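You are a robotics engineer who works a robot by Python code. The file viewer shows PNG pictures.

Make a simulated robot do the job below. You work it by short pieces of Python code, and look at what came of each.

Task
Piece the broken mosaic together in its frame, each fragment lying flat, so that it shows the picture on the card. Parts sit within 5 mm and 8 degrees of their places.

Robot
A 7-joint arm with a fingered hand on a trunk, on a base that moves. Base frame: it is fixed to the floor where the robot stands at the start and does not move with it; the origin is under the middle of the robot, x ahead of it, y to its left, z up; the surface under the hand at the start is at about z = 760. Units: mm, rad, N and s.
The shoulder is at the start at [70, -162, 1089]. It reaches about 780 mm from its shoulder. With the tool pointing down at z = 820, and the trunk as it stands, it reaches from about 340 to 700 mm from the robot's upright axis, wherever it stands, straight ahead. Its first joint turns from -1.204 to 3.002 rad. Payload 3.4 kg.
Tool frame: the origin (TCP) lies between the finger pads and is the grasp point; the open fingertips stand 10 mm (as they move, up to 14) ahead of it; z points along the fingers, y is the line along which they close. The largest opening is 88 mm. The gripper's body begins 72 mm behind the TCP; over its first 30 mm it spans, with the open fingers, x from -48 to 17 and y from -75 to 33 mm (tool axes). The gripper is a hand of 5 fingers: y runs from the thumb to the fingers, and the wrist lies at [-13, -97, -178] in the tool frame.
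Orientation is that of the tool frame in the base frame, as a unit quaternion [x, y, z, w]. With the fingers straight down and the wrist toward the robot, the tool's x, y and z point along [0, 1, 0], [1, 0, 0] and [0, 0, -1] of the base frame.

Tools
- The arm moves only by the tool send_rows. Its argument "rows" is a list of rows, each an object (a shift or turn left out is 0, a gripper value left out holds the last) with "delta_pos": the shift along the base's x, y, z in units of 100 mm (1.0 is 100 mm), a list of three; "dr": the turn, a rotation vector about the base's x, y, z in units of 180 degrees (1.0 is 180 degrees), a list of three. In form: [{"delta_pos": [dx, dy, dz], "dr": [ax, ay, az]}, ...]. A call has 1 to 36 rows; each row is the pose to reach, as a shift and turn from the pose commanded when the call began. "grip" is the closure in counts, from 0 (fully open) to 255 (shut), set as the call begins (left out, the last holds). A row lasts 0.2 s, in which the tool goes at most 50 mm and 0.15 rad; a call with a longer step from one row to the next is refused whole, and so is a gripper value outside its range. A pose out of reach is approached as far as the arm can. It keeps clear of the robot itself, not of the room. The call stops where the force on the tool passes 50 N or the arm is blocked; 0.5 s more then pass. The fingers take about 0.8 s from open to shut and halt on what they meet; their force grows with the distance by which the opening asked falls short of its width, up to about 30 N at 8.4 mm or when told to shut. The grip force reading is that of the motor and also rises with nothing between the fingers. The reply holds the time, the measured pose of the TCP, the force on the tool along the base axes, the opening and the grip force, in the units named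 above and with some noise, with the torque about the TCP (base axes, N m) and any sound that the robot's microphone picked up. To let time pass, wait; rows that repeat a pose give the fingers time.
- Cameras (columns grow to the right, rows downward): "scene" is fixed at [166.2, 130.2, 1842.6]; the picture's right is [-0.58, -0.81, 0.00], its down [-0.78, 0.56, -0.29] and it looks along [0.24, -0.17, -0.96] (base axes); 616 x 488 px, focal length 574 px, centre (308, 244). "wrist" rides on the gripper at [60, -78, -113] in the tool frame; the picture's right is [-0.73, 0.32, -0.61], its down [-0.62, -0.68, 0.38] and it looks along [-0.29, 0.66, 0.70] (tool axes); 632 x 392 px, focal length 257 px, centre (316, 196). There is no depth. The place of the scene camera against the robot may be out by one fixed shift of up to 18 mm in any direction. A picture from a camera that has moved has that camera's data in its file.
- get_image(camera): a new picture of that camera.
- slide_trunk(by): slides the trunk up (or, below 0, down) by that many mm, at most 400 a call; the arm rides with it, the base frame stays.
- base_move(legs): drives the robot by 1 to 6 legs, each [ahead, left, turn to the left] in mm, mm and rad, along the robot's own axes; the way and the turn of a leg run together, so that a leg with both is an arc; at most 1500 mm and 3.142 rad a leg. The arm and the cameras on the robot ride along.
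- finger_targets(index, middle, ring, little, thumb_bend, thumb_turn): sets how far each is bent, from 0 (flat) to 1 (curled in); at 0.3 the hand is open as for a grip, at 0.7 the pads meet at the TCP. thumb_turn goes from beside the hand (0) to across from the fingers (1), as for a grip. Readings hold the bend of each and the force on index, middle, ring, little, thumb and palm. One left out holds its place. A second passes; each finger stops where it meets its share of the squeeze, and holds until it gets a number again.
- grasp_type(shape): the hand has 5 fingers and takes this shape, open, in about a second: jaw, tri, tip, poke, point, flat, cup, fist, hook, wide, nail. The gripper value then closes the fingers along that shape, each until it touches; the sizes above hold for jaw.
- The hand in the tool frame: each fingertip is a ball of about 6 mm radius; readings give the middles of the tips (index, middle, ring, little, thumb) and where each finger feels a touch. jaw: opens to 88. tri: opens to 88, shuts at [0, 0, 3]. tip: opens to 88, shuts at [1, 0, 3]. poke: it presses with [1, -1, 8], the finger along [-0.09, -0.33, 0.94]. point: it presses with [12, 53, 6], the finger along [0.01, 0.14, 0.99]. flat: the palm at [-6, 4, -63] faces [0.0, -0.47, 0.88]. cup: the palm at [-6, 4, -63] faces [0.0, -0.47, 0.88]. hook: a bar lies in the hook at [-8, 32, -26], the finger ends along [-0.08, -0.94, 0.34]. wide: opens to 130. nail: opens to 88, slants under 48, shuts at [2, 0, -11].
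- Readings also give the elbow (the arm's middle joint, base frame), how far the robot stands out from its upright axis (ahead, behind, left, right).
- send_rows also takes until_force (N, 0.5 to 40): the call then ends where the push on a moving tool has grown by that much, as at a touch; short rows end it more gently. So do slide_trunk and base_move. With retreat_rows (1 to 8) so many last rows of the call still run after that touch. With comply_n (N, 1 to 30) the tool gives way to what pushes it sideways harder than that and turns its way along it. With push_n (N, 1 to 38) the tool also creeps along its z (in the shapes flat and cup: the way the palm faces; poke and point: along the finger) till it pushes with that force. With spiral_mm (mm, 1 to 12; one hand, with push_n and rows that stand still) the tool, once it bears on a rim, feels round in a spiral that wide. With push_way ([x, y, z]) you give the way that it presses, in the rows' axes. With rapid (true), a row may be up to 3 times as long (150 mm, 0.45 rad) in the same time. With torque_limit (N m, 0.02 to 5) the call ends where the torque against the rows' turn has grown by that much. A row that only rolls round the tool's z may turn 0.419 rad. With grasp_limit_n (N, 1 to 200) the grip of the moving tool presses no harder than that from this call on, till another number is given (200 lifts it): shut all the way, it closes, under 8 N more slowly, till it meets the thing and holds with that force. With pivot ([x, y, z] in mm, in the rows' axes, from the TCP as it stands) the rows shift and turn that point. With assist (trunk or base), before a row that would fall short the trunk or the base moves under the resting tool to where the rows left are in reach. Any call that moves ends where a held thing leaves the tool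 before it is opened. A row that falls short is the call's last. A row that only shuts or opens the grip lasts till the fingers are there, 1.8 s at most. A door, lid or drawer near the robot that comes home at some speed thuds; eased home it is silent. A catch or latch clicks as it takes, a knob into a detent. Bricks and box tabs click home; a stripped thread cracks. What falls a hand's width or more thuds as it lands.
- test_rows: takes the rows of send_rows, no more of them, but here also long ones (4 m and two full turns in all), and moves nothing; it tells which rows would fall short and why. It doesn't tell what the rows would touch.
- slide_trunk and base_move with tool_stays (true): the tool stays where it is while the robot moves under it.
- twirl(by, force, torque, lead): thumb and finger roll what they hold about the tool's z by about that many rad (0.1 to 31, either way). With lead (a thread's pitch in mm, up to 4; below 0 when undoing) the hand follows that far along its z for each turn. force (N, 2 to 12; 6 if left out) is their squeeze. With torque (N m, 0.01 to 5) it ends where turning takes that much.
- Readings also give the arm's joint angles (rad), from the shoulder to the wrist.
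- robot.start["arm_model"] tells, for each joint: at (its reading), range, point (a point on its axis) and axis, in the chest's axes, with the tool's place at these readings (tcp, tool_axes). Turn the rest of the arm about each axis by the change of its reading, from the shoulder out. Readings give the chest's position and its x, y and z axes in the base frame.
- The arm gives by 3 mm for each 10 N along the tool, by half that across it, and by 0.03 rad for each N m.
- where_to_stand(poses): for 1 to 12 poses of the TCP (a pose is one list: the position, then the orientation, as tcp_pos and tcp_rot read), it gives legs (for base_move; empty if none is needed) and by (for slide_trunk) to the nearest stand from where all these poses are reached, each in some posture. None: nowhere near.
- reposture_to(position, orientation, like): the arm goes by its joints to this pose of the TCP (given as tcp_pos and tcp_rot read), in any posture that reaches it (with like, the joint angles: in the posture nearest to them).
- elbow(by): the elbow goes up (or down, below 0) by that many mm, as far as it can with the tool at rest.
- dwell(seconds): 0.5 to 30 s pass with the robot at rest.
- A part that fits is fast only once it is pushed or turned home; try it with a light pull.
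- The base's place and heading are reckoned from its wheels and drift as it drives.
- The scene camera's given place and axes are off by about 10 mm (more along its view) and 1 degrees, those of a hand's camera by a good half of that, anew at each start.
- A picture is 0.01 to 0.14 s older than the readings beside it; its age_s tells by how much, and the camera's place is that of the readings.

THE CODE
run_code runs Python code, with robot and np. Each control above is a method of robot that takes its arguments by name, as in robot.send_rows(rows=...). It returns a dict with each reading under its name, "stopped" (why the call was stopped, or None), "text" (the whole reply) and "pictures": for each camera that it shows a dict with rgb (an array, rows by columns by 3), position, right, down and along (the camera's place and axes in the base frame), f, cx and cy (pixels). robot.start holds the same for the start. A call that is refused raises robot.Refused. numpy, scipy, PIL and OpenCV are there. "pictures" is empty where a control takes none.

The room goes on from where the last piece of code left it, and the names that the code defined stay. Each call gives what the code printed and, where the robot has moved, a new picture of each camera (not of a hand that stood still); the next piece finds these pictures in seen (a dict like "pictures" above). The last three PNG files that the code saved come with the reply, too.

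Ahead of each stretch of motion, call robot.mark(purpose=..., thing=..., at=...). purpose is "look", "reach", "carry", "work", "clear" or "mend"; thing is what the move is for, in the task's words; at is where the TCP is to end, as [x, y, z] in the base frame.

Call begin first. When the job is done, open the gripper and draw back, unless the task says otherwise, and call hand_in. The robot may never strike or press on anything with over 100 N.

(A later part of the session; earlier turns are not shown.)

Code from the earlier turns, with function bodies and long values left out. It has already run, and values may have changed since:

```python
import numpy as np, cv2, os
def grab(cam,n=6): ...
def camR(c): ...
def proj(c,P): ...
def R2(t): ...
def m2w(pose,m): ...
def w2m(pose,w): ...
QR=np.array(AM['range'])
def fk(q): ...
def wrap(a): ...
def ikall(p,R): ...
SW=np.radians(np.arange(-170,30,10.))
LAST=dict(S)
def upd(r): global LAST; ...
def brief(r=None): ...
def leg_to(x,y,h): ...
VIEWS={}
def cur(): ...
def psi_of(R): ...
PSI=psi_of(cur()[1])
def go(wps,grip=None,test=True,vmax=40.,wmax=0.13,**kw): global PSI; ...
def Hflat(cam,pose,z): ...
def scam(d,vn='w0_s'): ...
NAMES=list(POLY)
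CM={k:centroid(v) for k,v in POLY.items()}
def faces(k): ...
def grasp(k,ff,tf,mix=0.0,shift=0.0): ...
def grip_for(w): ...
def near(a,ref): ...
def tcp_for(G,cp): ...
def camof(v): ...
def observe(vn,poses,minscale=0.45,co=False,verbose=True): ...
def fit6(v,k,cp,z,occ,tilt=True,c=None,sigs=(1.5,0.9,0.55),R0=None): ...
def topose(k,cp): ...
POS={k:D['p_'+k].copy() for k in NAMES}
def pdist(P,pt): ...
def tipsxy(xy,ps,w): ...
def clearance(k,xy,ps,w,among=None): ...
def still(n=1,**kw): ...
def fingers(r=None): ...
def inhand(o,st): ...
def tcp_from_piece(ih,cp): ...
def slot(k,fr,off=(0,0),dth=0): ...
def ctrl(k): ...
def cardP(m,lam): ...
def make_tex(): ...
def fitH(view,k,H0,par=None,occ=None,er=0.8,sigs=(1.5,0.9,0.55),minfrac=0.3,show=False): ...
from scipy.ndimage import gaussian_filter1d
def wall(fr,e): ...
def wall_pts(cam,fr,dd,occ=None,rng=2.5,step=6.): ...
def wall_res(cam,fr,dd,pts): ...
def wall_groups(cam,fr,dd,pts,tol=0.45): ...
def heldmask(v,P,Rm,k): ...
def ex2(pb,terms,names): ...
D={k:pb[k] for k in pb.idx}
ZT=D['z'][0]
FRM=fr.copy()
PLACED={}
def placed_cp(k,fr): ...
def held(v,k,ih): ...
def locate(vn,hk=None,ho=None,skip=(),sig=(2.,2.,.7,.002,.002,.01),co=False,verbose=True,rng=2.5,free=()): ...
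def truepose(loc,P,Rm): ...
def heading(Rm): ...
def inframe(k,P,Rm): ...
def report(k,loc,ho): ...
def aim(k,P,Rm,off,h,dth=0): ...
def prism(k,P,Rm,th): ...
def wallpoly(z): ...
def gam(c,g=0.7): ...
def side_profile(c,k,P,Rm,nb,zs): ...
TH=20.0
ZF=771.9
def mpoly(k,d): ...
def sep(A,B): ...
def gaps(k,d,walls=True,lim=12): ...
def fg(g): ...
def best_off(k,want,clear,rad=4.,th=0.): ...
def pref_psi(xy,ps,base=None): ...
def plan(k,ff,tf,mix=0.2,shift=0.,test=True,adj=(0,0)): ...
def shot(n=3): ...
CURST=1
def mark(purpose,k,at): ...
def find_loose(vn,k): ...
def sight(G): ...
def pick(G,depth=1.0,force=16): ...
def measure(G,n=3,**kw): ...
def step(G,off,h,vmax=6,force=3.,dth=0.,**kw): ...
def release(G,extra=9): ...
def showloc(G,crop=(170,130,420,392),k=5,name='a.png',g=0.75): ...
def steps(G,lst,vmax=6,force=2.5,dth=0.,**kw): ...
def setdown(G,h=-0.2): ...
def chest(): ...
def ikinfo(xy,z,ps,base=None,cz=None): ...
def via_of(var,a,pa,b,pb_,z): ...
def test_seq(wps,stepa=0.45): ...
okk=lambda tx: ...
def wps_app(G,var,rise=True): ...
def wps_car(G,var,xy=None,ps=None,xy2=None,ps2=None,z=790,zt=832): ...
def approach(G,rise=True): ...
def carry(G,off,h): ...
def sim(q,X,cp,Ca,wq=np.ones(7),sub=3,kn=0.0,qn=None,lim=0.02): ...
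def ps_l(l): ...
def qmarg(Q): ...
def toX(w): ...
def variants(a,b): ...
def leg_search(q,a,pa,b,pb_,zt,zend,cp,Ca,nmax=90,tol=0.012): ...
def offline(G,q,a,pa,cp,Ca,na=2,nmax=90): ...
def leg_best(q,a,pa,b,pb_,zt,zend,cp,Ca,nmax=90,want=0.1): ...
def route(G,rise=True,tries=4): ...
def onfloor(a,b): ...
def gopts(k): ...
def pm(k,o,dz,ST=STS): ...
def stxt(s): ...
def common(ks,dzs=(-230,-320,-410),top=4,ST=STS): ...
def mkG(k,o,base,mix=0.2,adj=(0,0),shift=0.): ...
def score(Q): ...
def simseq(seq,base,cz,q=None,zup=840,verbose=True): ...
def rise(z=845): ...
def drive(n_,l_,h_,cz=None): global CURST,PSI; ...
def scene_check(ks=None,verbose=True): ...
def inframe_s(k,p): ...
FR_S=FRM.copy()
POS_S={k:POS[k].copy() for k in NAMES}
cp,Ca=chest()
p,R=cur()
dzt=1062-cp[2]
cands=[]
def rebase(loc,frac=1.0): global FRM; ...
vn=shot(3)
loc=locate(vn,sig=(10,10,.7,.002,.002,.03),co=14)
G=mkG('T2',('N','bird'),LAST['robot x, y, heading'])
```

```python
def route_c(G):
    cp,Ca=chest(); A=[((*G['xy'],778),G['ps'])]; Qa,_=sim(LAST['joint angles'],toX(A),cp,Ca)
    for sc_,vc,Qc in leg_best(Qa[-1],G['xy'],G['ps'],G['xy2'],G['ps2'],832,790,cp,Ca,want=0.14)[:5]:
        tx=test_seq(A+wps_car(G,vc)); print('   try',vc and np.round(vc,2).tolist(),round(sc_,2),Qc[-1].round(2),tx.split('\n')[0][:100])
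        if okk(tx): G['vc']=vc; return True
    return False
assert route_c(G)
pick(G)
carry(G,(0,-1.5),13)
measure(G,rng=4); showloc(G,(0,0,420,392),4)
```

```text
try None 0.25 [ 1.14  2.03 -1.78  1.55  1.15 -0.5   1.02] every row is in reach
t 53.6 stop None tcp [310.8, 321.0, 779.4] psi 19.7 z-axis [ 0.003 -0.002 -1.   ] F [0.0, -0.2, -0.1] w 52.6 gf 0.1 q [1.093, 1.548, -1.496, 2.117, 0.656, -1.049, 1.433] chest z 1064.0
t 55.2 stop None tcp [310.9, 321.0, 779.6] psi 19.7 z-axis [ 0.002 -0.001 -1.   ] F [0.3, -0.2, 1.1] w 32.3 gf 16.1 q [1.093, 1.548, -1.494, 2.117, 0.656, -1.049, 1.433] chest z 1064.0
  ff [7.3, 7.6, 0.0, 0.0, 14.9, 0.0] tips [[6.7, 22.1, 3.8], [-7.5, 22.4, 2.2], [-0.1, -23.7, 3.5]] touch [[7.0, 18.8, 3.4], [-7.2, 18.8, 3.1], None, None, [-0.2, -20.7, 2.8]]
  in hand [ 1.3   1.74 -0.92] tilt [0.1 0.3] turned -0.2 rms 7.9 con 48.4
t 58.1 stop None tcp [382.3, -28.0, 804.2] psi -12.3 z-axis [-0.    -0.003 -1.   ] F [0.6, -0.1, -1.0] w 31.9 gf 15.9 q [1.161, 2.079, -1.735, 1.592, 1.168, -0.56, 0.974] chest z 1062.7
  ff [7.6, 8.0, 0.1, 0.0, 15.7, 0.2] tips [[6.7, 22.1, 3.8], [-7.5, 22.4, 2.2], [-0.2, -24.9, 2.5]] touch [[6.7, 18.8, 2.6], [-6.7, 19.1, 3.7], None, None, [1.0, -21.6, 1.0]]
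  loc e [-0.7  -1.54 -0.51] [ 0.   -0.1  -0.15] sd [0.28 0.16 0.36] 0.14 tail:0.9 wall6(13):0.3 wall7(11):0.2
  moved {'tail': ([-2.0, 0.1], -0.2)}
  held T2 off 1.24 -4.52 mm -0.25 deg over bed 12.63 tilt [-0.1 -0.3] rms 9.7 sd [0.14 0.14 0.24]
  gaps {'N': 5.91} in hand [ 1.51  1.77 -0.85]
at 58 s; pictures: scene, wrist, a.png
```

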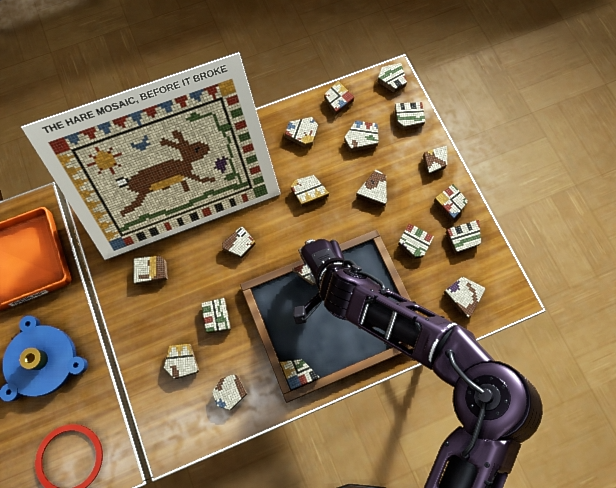

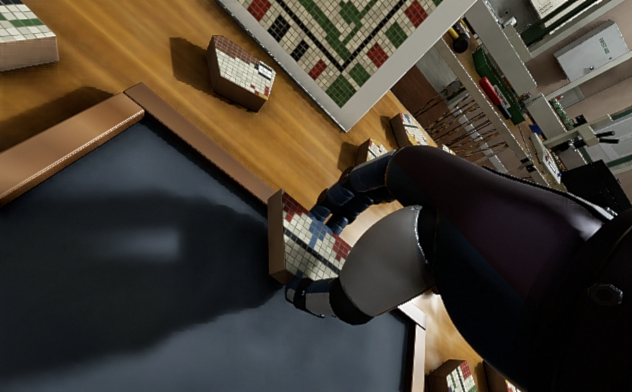

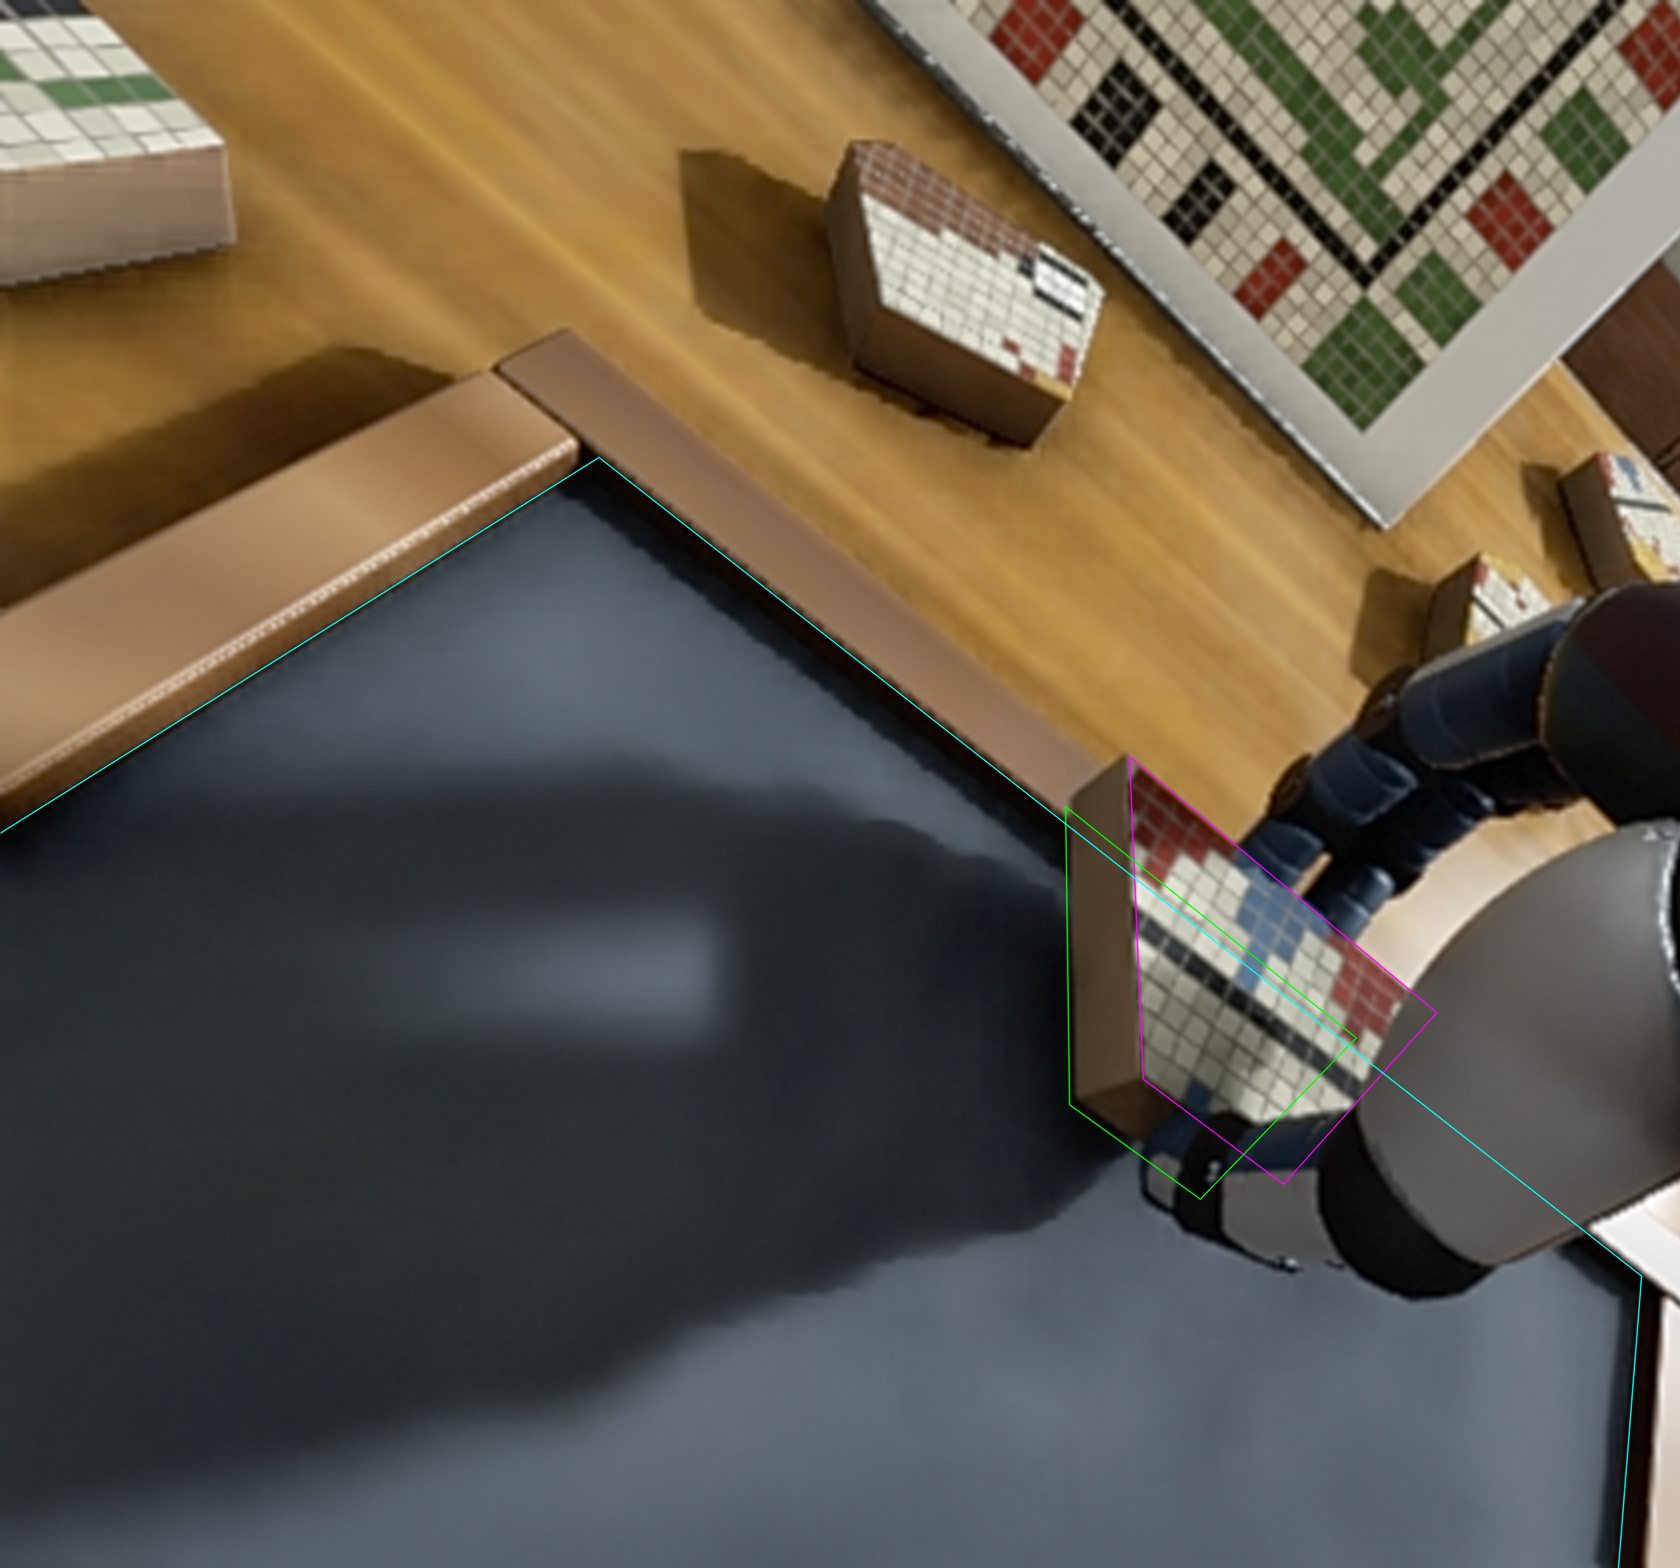

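```python
def wall_profile(c,e,s0,s1,z,lo=-10,hi=18):
    a,b=wall(FRM,e); t_=(b-a)/np.linalg.norm(b-a); n=np.array([t_[1],-t_[0]]); offs=np.arange(lo,hi,.5); al=np.linspace(s0,s1,50)
    m=a+al[:,None,None]*t_+offs[None,:,None]*n; uv=(proj(c,np.concatenate([m2w(FRM[:3],m),np.full(m.shape[:2]+(1,),z)],-1))-.5).astype(np.float32)
    pr=cv2.remap(c['rgb'].astype(np.float32),uv[...,0],uv[...,1],cv2.INTER_CUBIC).mean(0)
    cm=w2m(FRM[:3],c['position'][:2]); print('wall',e,'slope %.2f'%(((a-cm)@n)/(c['position'][2]-z)),' '.join('%.1f:%d/%d'%(o,p[0],p[2]) for o,p in zip(offs,pr)))
c=G['loc']['cam']
wall_profile(c,2,170,240,FRM[6]); wall_profile(c,3,15,60,FRM[6]); wall_profile(c,1,160,190,FRM[6])
```

```text
wall 2 slope 0.72 -10.0:6/10 -9.5:5/8 -9.0:5/7 -8.5:5/5 -8.0:3/2 -7.5:3/1 -7.0:4/1 -6.5:5/1 -6.0:6/0 -5.5:5/0 -5.0:5/0 -4.5:15/0 -4.0:39/11 -3.5:65/28 -3.0:94/48 -2.5:119/66 -2.0:126/68 -1.5:125/64 -1.0:124/61 -0.5:124/60 0.0:123/60 0.5:122/59 1.0:121/59 1.5:121/58 2.0:120/58 2.5:119/58 3.0:118/57 3.5:117/57 4.0:116/56 4.5:115/56 5.0:115/56 5.5:114/55 6.0:113/55 6.5:112/54 7.0:111/54 7.5:110/53 8.0:111/53 8.5:114/54 9.0:116/53 9.5:120/53 10.0:126/52 10.5:131/51 11.0:133/46 11.5:131/40 12.0:131/37 12.5:131/36 13.0:131/36 13.5:130/35 14.0:129/35 14.5:128/33 15.0:129/33 15.5:131/34 16.0:135/36 16.5:138/37 17.0:143/39 17.5:148/42
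wall 3 slope 0.41 -10.0:52/68 -9.5:51/67 -9.0:51/66 -8.5:50/65 -8.0:49/64 -7.5:48/63 -7.0:47/62 -6.5:46/60 -6.0:44/58 -5.5:42/56 -5.0:40/53 -4.5:37/50 -4.0:34/46 -3.5:34/45 -3.0:30/31 -2.5:31/10 -2.0:73/29 -1.5:83/26 -1.0:89/27 -0.5:92/26 0.0:110/42 0.5:170/107 1.0:192/135 1.5:186/126 2.0:137/65 2.5:140/61 3.0:143/62 3.5:142/62 4.0:142/62 4.5:142/62 5.0:142/62 5.5:142/62 6.0:142/62 6.5:141/63 7.0:141/63 7.5:141/63 8.0:141/63 8.5:141/63 9.0:141/63 9.5:141/63 10.0:140/63 10.5:141/64 11.0:140/64 11.5:140/63 12.0:140/63 12.5:140/63 13.0:140/63 13.5:141/64 14.0:139/67 14.5:105/48 15.0:51/8 15.5:36/0 16.0:39/3 16.5:39/4 17.0:40/4 17.5:40/3
wall 1 slope 1.37 -10.0:11/14 -9.5:8/9 -9.0:5/4 -8.5:4/2 -8.0:4/1 -7.5:5/1 -7.0:5/1 -6.5:6/1 -6.0:6/1 -5.5:6/1 -5.0:7/1 -4.5:7/1 -4.0:7/0 -3.5:6/0 -3.0:4/-1 -2.5:3/-3 -2.0:10/0 -1.5:31/14 -1.0:63/43 -0.5:104/82 0.0:150/127 0.5:192/168 1.0:218/194 1.5:224/201 2.0:219/196 2.5:213/190 3.0:210/187 3.5:208/185 4.0:208/184 4.5:208/184 5.0:207/184 5.5:207/184 6.0:207/183 6.5:207/183 7.0:207/183 7.5:206/183 8.0:206/182 8.5:206/182 9.0:205/181 9.5:205/181 10.0:205/181 10.5:206/181 11.0:208/182 11.5:211/183 12.0:214/184 12.5:210/176 13.0:194/155 13.5:169/127 14.0:146/99 14.5:131/81 15.0:123/71 15.5:119/67 16.0:120/66 16.5:121/67 17.0:121/68 17.5:119/68
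at 58 s; pictures: none, as the robot has not moved
```

```python
TOPOFF=[0.3,0.6,0.6,0.3]
def wall_pts(cam,fr,dd,occ=None,rng=2.5,step=6.):
    """e 0..3: rim's edge against the slate (wall hidden); 4..7: foot of a lit wall; 8..11: upper edge of a wall seen from inside"""
    img=cam['rgb'].astype(np.float32); out=[]; Hh,Ww=img.shape[:2]; cm=w2m(fr[:3],cam['position'][:2]); h=cam['position'][2]-fr[6]
    for e in range(4):
        a,b=wall(fr,e); Ln=np.linalg.norm(b-a);t_=(b-a)/Ln;n=np.array([t_[1],-t_[0]]); Dn=(a-cm)@n
        for kind in ((0,) if Dn<=0 else (1,2) if e in(0,3) else (2,)):
            z=fr[6]-dd*(kind==1); offs=np.arange(-rng-2,rng+2.01,0.1)
            for s in np.arange(8,Ln-8,step):
                al=np.linspace(s-2.5,s+2.5,7); m=a+al[:,None,None]*t_+offs[None,:,None]*n
                P=np.concatenate([m2w(fr[:3],m),np.full(m.shape[:2]+(1,),z)],-1)
                if ((P-cam['position'])@cam['along']).min()<20: continue
                uv=proj(cam,P)-.5
                if uv.min()<2 or uv[...,0].max()>Ww-3 or uv[...,1].max()>Hh-3: continue
                if occ is not None and occ[uv[...,1].round().astype(int),uv[...,0].round().astype(int)].any(): continue
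                tv=uv[-1,0]-uv[0,0]; tv/=np.linalg.norm(tv); dv=uv[3,-1]-uv[3,0]; pxmm=abs(tv[0]*dv[1]-tv[1]*dv[0])/np.ptp(offs)
                if pxmm<0.6 or (kind and Dn*dd/h*pxmm<2.0 and e in(0,3)): continue
                pr=cv2.remap(img,uv[...,0].astype(np.float32),uv[...,1].astype(np.float32),cv2.INTER_CUBIC).mean(0); hue=pr[:,0]-pr[:,2]
                gs=lambda x:gaussian_filter1d(x,max(0.4/pxmm/0.1,1),order=1,mode='nearest')/0.1/pxmm
                if kind<2:
                    if hue[:10].mean()>0: continue
                    g=gs(hue); pk=[i for i in range(20,len(g)-20) if g[i]>7 and g[i]>=g[i-1] and g[i]>g[i+1]]
                else:
                    g=gs(pr[:,0]); pk=[i for i in range(20,len(g)-20) if g[i]>12 and g[i]>=g[i-1] and g[i]>g[i+1] and hue[max(i-int(12/pxmm),0)]+(1e3 if e in(1,2) else 0)>10]
                    pk=sorted(pk,key=lambda i:-g[i])
                if pk: out.append((e+4*kind,uv[3,pk[0]]+.5,g[pk[0]],pxmm))
    return out
def wall_res(cam,fr,dd,pts):
    es=np.array([p[0] for p in pts]); uv=np.array([p[1] for p in pts]); E=np.array([wall(fr,e) for e in range(4)])
    nn=np.array([[0,-1],[1,0],[0,1],[-1,0.]])*np.array(TOPOFF)[:,None]; of=nn[es%4]*(es>=8)[:,None]
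    A_=E[es%4,0]+of;B_=E[es%4,1]+of; z=fr[6]-dd*(es//4==1)
    Pa=np.c_[m2w(fr[:3],A_),z]-cam['position'];Pb=np.c_[m2w(fr[:3],B_),z]-cam['position']
    l=np.cross(Pa,Pb)@camR(cam).T
    return (l[:,0]*(uv[:,0]-cam['cx'])+l[:,1]*(uv[:,1]-cam['cy'])+l[:,2]*cam['f'])/np.hypot(l[:,0],l[:,1])
def wall_groups(cam,fr,dd,pts,tol=0.45):
    out=[]
    from scipy.stats import theilslopes
    for e in range(12):
        pe=[p for p in pts if p[0]==e]
        if len(pe)<3: continue
        r=wall_res(cam,fr,dd,pe); x=np.array([np.linalg.norm(p[1]-pe[0][1]) for p in pe])
        sl=theilslopes(r,x)[0]; r=r-sl*x; r-=np.median(r); pe=[p for p,q in zip(pe,r) if abs(q)<tol]
        if len(pe)>=3: out.append(pe)
    return out
def remeasure(G,**kw):
    k=G['k']; vn=G['vn']; ho=held(VIEWS[vn],k,G['ih']); loc=locate(vn,k,ho,**kw); P,Rm,d=report(k,loc,ho); G.update(P=P,Rm=Rm,d=d,loc=loc,h=P[2]-TH-ZF); print('  gaps',fg(gaps(k,d,lim=6)))
remeasure(G,rng=4); showloc(G,(0,0,420,392),4)
```

```text
loc e [ 2.96 -2.38 -0.12] [-0.03  0.11 -0.11] sd [0.22 0.14 0.12] 0.13 tail:0.4 wall7(10):0.1 wall9(6):0.3 wall10(9):0.9 wall11(10):0.1
  moved {'tail': ([0.9, -0.7], -0.2)}
  held T2 off 1.29 -0.76 mm -0.22 deg over bed 13.02 tilt [-0.2 -0.1] rms 9.7 sd [0.14 0.14 0.24]
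  gaps {'N': 2.17}
at 58 s; pictures: a.png
```

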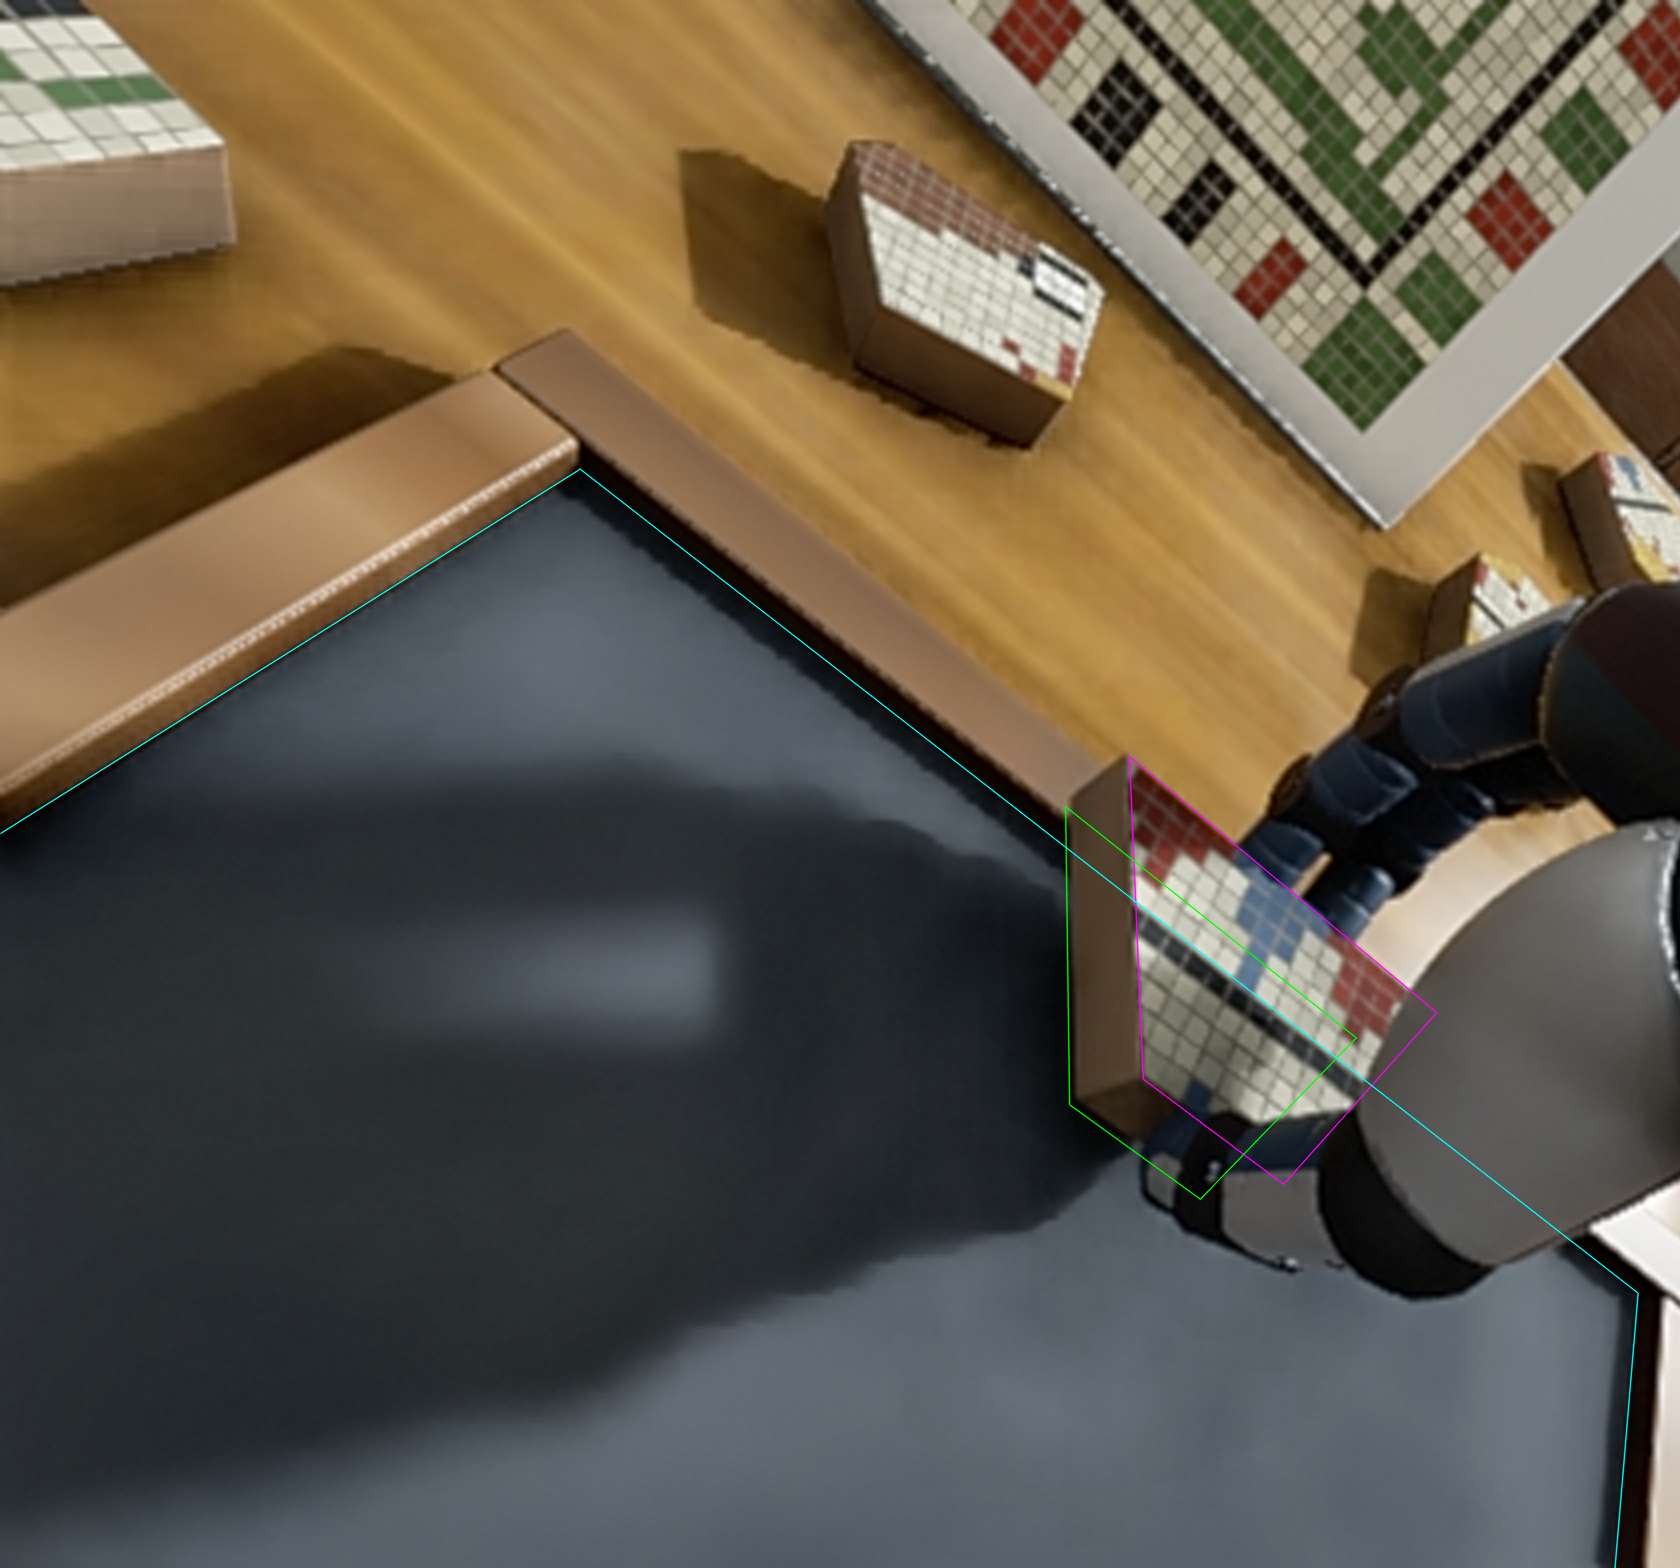

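```python
def rebase_keep(G,frac=0.8):
    rebase(G['loc'],frac); remeasure(G,verbose=False)
rebase_keep(G)
steps(G,[((0.0,-0.8),8),((-0.1,-0.8),2.5),((-0.1,1.8),2.0)],vmax=4)
measure(G)
```

```text
frame now [303.7 -15.9] -102.23
  held T2 off 1.27 0.03 mm -0.15 deg over bed 13.01 tilt [-0.2 -0.1] rms 9.7 sd [0.14 0.14 0.24]
  gaps {'N': 1.43}
t 59.4 stop None tcp [384.9, -26.8, 792.1] psi -12.3 z-axis [-0.    -0.003 -1.   ] F [-0.5, -0.7, -0.5] w 31.9 gf 16.3 q [1.171, 2.049, -1.777, 1.569, 1.134, -0.534, 1.011] chest z 1062.7
  loc e [ 0.42 -0.27 -1.06] [-0.02  0.13 -0.05] sd [0.16 0.13 0.12] 0.09 tail:0.5 wall7(10):0.2 wall9(6):0.6 wall10(14):0.4 wall11(10):0.1
  moved {'tail': ([0.8, -0.7], -0.2)}
  held T2 off -0.61 1.27 mm -0.21 deg over bed 0.07 tilt [-0.  -0.1] rms 9.2 sd [0.14 0.14 0.24]
  gaps {'N': 0.15} in hand [ 1.52  1.71 -0.94]
at 59 s; pictures: scene, wrist
```

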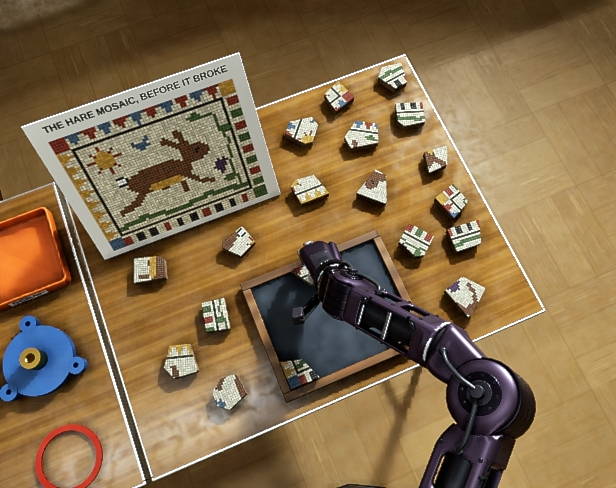

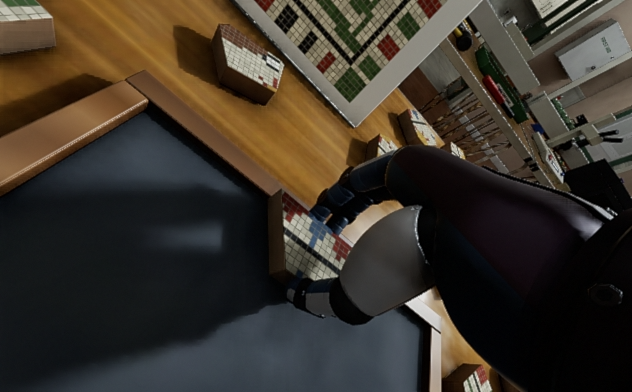

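```python
def score(Q):
    m=np.minimum(Q-QR[:,0],QR[:,1]-Q); m0=m[0]
    mm=np.where(m.min(0)>=m0-0.02,np.maximum(m.min(0),0.15),m.min(0))
    elz=min(fk(q)[3][3][2] for q in Q[::4])+LAST['chest position'][2]
    return min(mm.min(),m[:,4].min()-0.2,np.abs(Q[:,5]).min() if np.ptp(Q[:,4])>1.2 else 1,(elz-880)/200,0.25)
def route(G,rise=True,tries=3):
    cp,Ca=chest(); p,R=cur(); f=lambda v:v and np.round(v,2).tolist()
    for sa,va,Qa in leg_best(LAST['joint angles'],p,PSI,G['xy'],G['ps'],826,778,cp,Ca,want=0.14)[:4]:
        A=wps_app(G,va,rise)+[((*G['xy'],778),G['ps'])]
        tx=test_seq(A)
        if not okk(tx): print('   approach fails',f(va),round(sa,2),tx[:120]); continue
        for sc_,vc,Qc in leg_best(Qa[-1],G['xy'],G['ps'],G['xy2'],G['ps2'],832,790,cp,Ca,want=0.14)[:tries]:
            tx=test_seq(A+wps_car(G,vc))
            print('   try',f(va),round(sa,2),Qa[-1].round(2),f(vc),round(sc_,2),Qc[-1].round(2),tx.split('\n')[0][:100])
            if okk(tx): G['va']=va;G['vc']=vc;G['ok']=True; return True
    G['ok']=False; return False
def nextG(k,o,**kw):
    G=mkG(k,o,LAST['robot x, y, heading'],**kw)
    print(k,o,'w %.1f off %.1f mg %.1f'%(G['w'],G['off'],G['mg']),'pick',G['xy'].round(),round(np.degrees(G['ps'])),'place',G['xy2'].round(),round(np.degrees(G['ps2'])),'clear',[(float(a),b) for a,b in clearance(k,G['xy'],G['ps'],G['w']+13,[j for j in NAMES if j not in PLACED])])
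    return G
G['h']=0; release(G)
G=nextG('L2',('W','haunch'))
if route(G): approach(G)
```

```text
t 60.8 stop None tcp [385.2, -26.5, 791.6] psi -12.3 z-axis [-0.    -0.003 -1.   ] F [-0.4, 0.5, 0.6] w 50.0 gf 0.1 q [1.171, 2.047, -1.778, 1.567, 1.133, -0.532, 1.012] chest z 1062.7
  ff [0.0, 0.1, 0.1, 0.0, 0.0, 0.0] tips [[7.4, 31.0, 3.5], [-7.0, 30.8, 4.2], [0.6, -31.6, 3.2]] touch None
  loc e [ 0.49 -0.26 -1.15] [-0.06  0.11  0.06] sd [0.22 0.13 0.12] 0.13 tail:0.4 wall7(10):0.2 wall9(5):0.8 wall10(8):0.5 wall11(10):0.2
  moved {'tail': ([0.7, -0.5], -0.2)}
  held T2 off -0.77 1.33 mm 0.01 deg over bed 0.18 tilt [-0.   0.1] rms 9.6 sd [0.13 0.14 0.23]
  gaps {'N': 0.21}
L2 ('W', 'haunch') w 55.4 off 0.0 mg 10.6 pick [389. 261.] -27 place [296.  86.] 80 clear [(37.3, 'R1'), (50.2, 'bird')]
   try [50.0, 0.95, 1.04, 86.17] 0.08 [-0.88  1.93  0.27  1.77  0.98 -1.12  2.1 ] [0.0, 0.5, 40.0, 60.0] 0.15 [-0.1   2.06 -1.28  1.56  0.61  0.85  0.72] every row is in reach
t 64.7 stop None tcp [388.6, 261.6, 804.9] psi -26.6 z-axis [ 0.     0.007 -1.   ] F [0.0, -0.6, -0.1] w 50.0 gf 0.0 q [1.201, 1.443, -1.487, 1.798, 0.812, -1.435, 1.838] chest z 1078.0
  seen L2 [387.8 261.2 780.3] 151.3 deg expected [387.1 261.5] 151.3 rms 9.6 con 48.8
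at 65 s; pictures: scene, wrist
```

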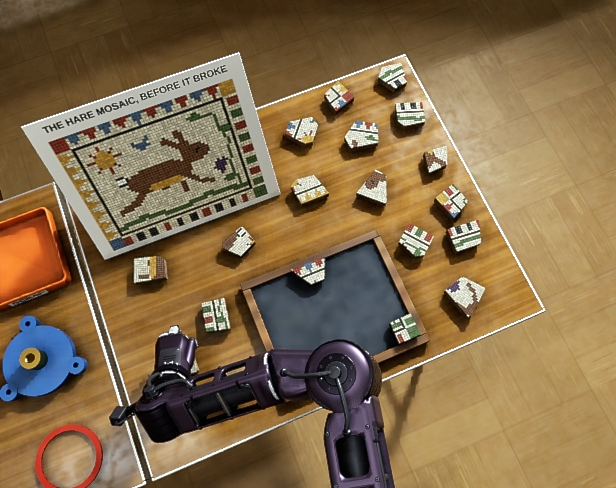

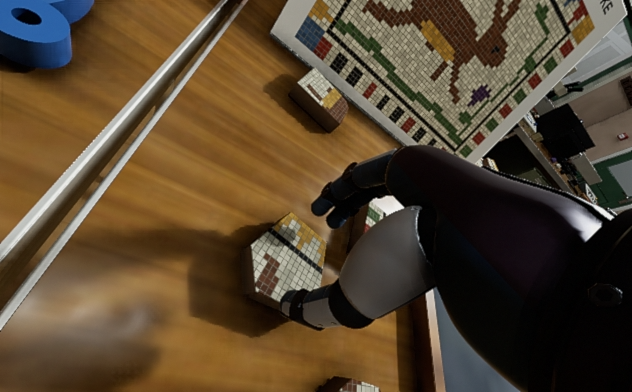

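```python
assert route_c(G)
pick(G)
off,cl=best_off('L2',(-1,-0.8),2.5); print(off,cl)
carry(G,off,24)
measure(G,rng=3); showloc(G,(0,0,420,392),4)
```

```text
Traceback (most recent call last):
  File "code64", line 2, in <module>
    assert route_c(G)
           ~~~~~~~^^^
AssertionError
at 65 s; pictures: none, as the robot has not moved
```

```python
A=[((*G['xy'],778),G['ps'])]
for vc in (None,(0,.75,0,0),(0,.5,40,60)):
    print(vc,test_seq(A+wps_car(G,vc)).split('\n')[0][:300])
ikinfo(G['xy'],778,G['ps']); ikinfo(G['xy'],832,G['ps'])
q,mg,el=ikall((chest()[1].T@(cur()[0]-chest()[0]))[None],(chest()[1].T@cur()[1])[None]); i=np.unravel_index(np.abs(q-LAST['joint angles']).sum(-1).argmin(),mg.shape); print(i,np.degrees(SW[i[1]]),LAST['elbow'])
```

```text
None every row is in reach
(0, 0.75, 0, 0) every row is in reach
(0, 0.5, 40, 60) every row is in reach
   br 0 12222010............ [-0.88  2.21 -0.04  1.76 -2.09  0.83 -0.79]
   br 1 12222010............ [-0.88  2.21 -0.04  1.76  1.05 -0.83  2.35]
   br 0 0124310............. [-0.64  2.14 -0.07  1.82 -2.01  0.97 -0.98]
   br 1 0124310............. [-0.64  2.14 -0.07  1.82  1.13 -0.97  2.16]
(np.int64(0), np.int64(7), np.int64(1)) -100.0 [185.5, 65.2, 1053.6]
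at 65 s; pictures: scene, wrist
```

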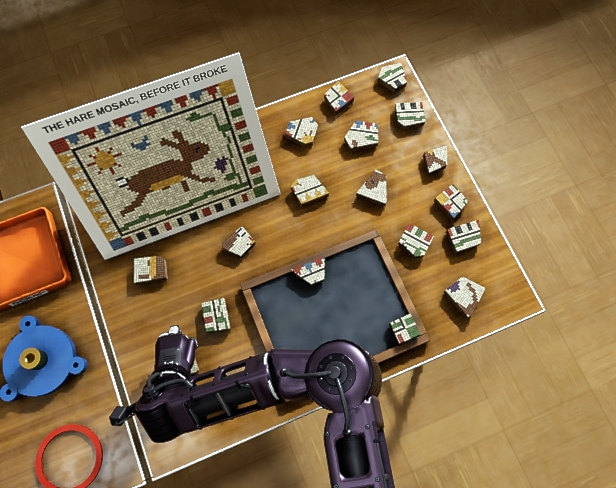

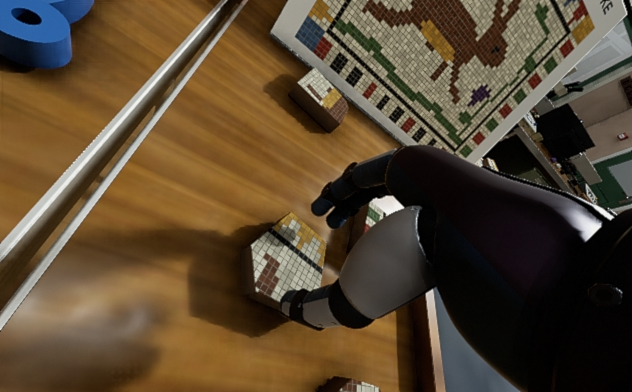

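```python
G['vc']=None
pick(G)
off,cl=best_off('L2',(-1,-0.8),2.5); print(off,cl)
carry(G,off,24)
measure(G,rng=3); showloc(G,(0,0,420,392),4)
```

```text
t 66.3 stop None tcp [391.0, 258.2, 778.3] psi -26.6 z-axis [ 0.001  0.003 -1.   ] F [-0.3, -1.0, 0.1] w 70.5 gf 0.0 q [1.23, 1.419, -1.613, 1.761, 0.785, -1.361, 1.897] chest z 1079.3
t 68.3 stop None tcp [389.7, 258.4, 779.8] psi -26.6 z-axis [ 0.002  0.004 -1.   ] F [0.0, -0.3, -0.4] w 50.0 gf 16.4 q [1.23, 1.421, -1.613, 1.765, 0.784, -1.361, 1.899] chest z 1079.3
  ff [7.2, 8.0, 0.0, 0.0, 15.1, 0.1] tips [[6.7, 29.9, 3.9], [-7.3, 30.1, 2.5], [-0.5, -33.3, 3.5]] touch [[6.7, 26.9, 3.5], [-7.5, 25.4, 2.2], None, None, [1.3, -29.6, 2.8]]
  in hand [ 1.1  -2.31 -0.91] tilt [0. 0.] turned -0.7 rms 9.7 con 55.2
[1.1 0.8] 2.5156039108003583
t 73.0 stop None tcp [300.5, 86.9, 814.6] psi 80.4 z-axis [ 0.008 -0.001 -1.   ] F [-1.2, 0.2, -1.7] w 49.8 gf 15.5 q [1.84, 2.131, -1.923, 1.569, 2.03, -1.162, -1.225] chest z 1078.2
  ff [7.2, 7.8, 0.1, 0.0, 14.9, 0.0] tips [[6.7, 29.9, 3.9], [-7.3, 30.1, 2.5], [-0.5, -33.3, 3.5]] touch [[7.2, 27.6, 3.9], [-6.7, 25.9, 3.1], None, None, [-0.3, -29.4, 3.1]]
  loc e [-2.57  0.85  0.59] [-0.2  -0.23 -0.01] sd [0.21 0.24 0.15] 0.15 bird:0.9 cBL:0.1 wall10(6):0.4
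  moved {'bird': ([0.2, 0.1], -0.0), 'cBL': ([0.2, -0.1], 0.1)}
  held L2 off -1.73 0.47 mm -0.51 deg over bed 24.09 tilt [-0.6 -0.7] rms 9.5 sd [0.12 0.11 0.2 ]
  gaps {'cBL': 1.32, 'W': -0.44} in hand [ 0.99 -2.39 -0.81]
at 73 s; pictures: scene, wrist, a.png
```

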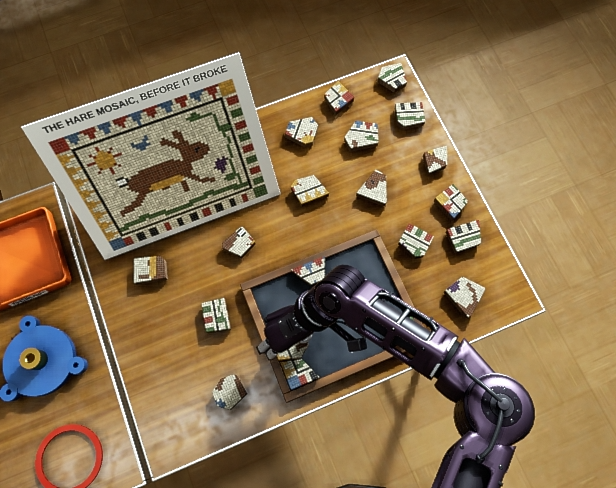

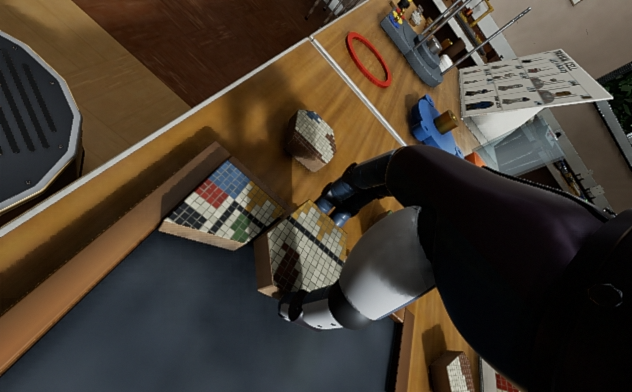

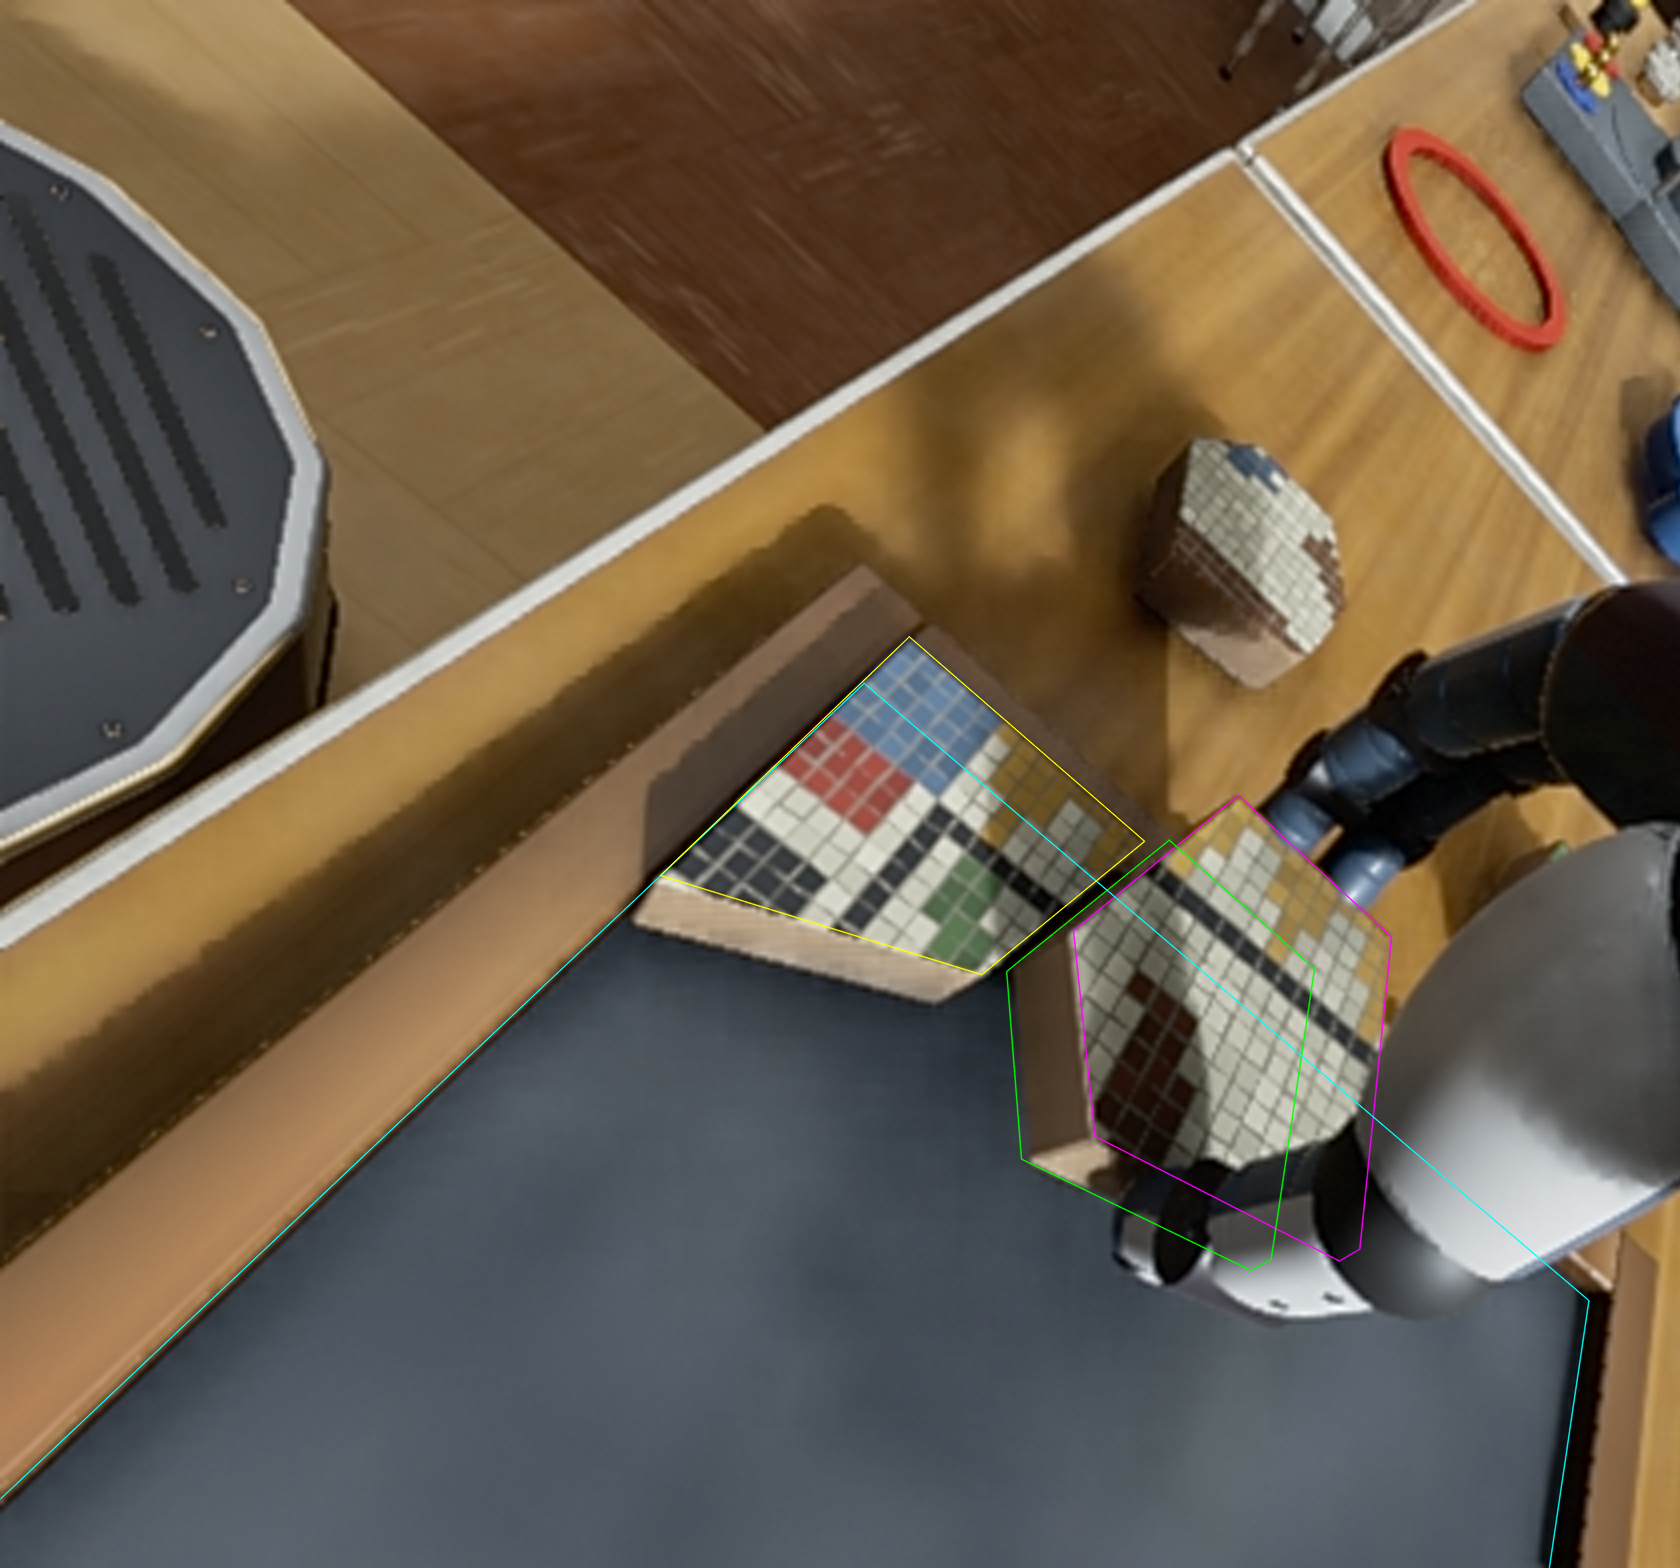

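```python
print(best_off('L2',(-1.5,-1.5),0.4))
steps(G,[((1.3,1.0),22),((1.3,1.0),3.0),((-1.6,-1.1),2.2)],vmax=4)
measure(G)
```

```text
(array([-1. , -0.8]), np.float64(0.42044199283485395))
t 74.8 stop None tcp [297.8, 86.3, 792.5] psi 80.8 z-axis [ 0.002  0.004 -1.   ] F [-0.3, 0.2, -1.4] w 49.8 gf 16.3 q [1.873, 2.124, -2.014, 1.534, 2.049, -1.126, -1.283] chest z 1078.2
  loc e [-1.65  0.48 -0.09] [-0.12 -0.15 -0.29] sd [0.19 0.15 0.13] 0.08 bird:0.4 cBL:0.3 wall10(6):0.7 wall11(3):0.4
  moved {'bird': ([0.7, -0.2], -0.1), 'cBL': ([0.1, -0.2], -0.2)}
  held L2 off -0.38 -1.07 mm -0.33 deg over bed 1.32 tilt [-0.3 -0.2] rms 9.7 sd [0.12 0.11 0.2 ]
  gaps {'cBL': 0.23, 'W': 0.96} in hand [ 1.01 -2.4  -0.83]
at 75 s; pictures: scene, wrist
```

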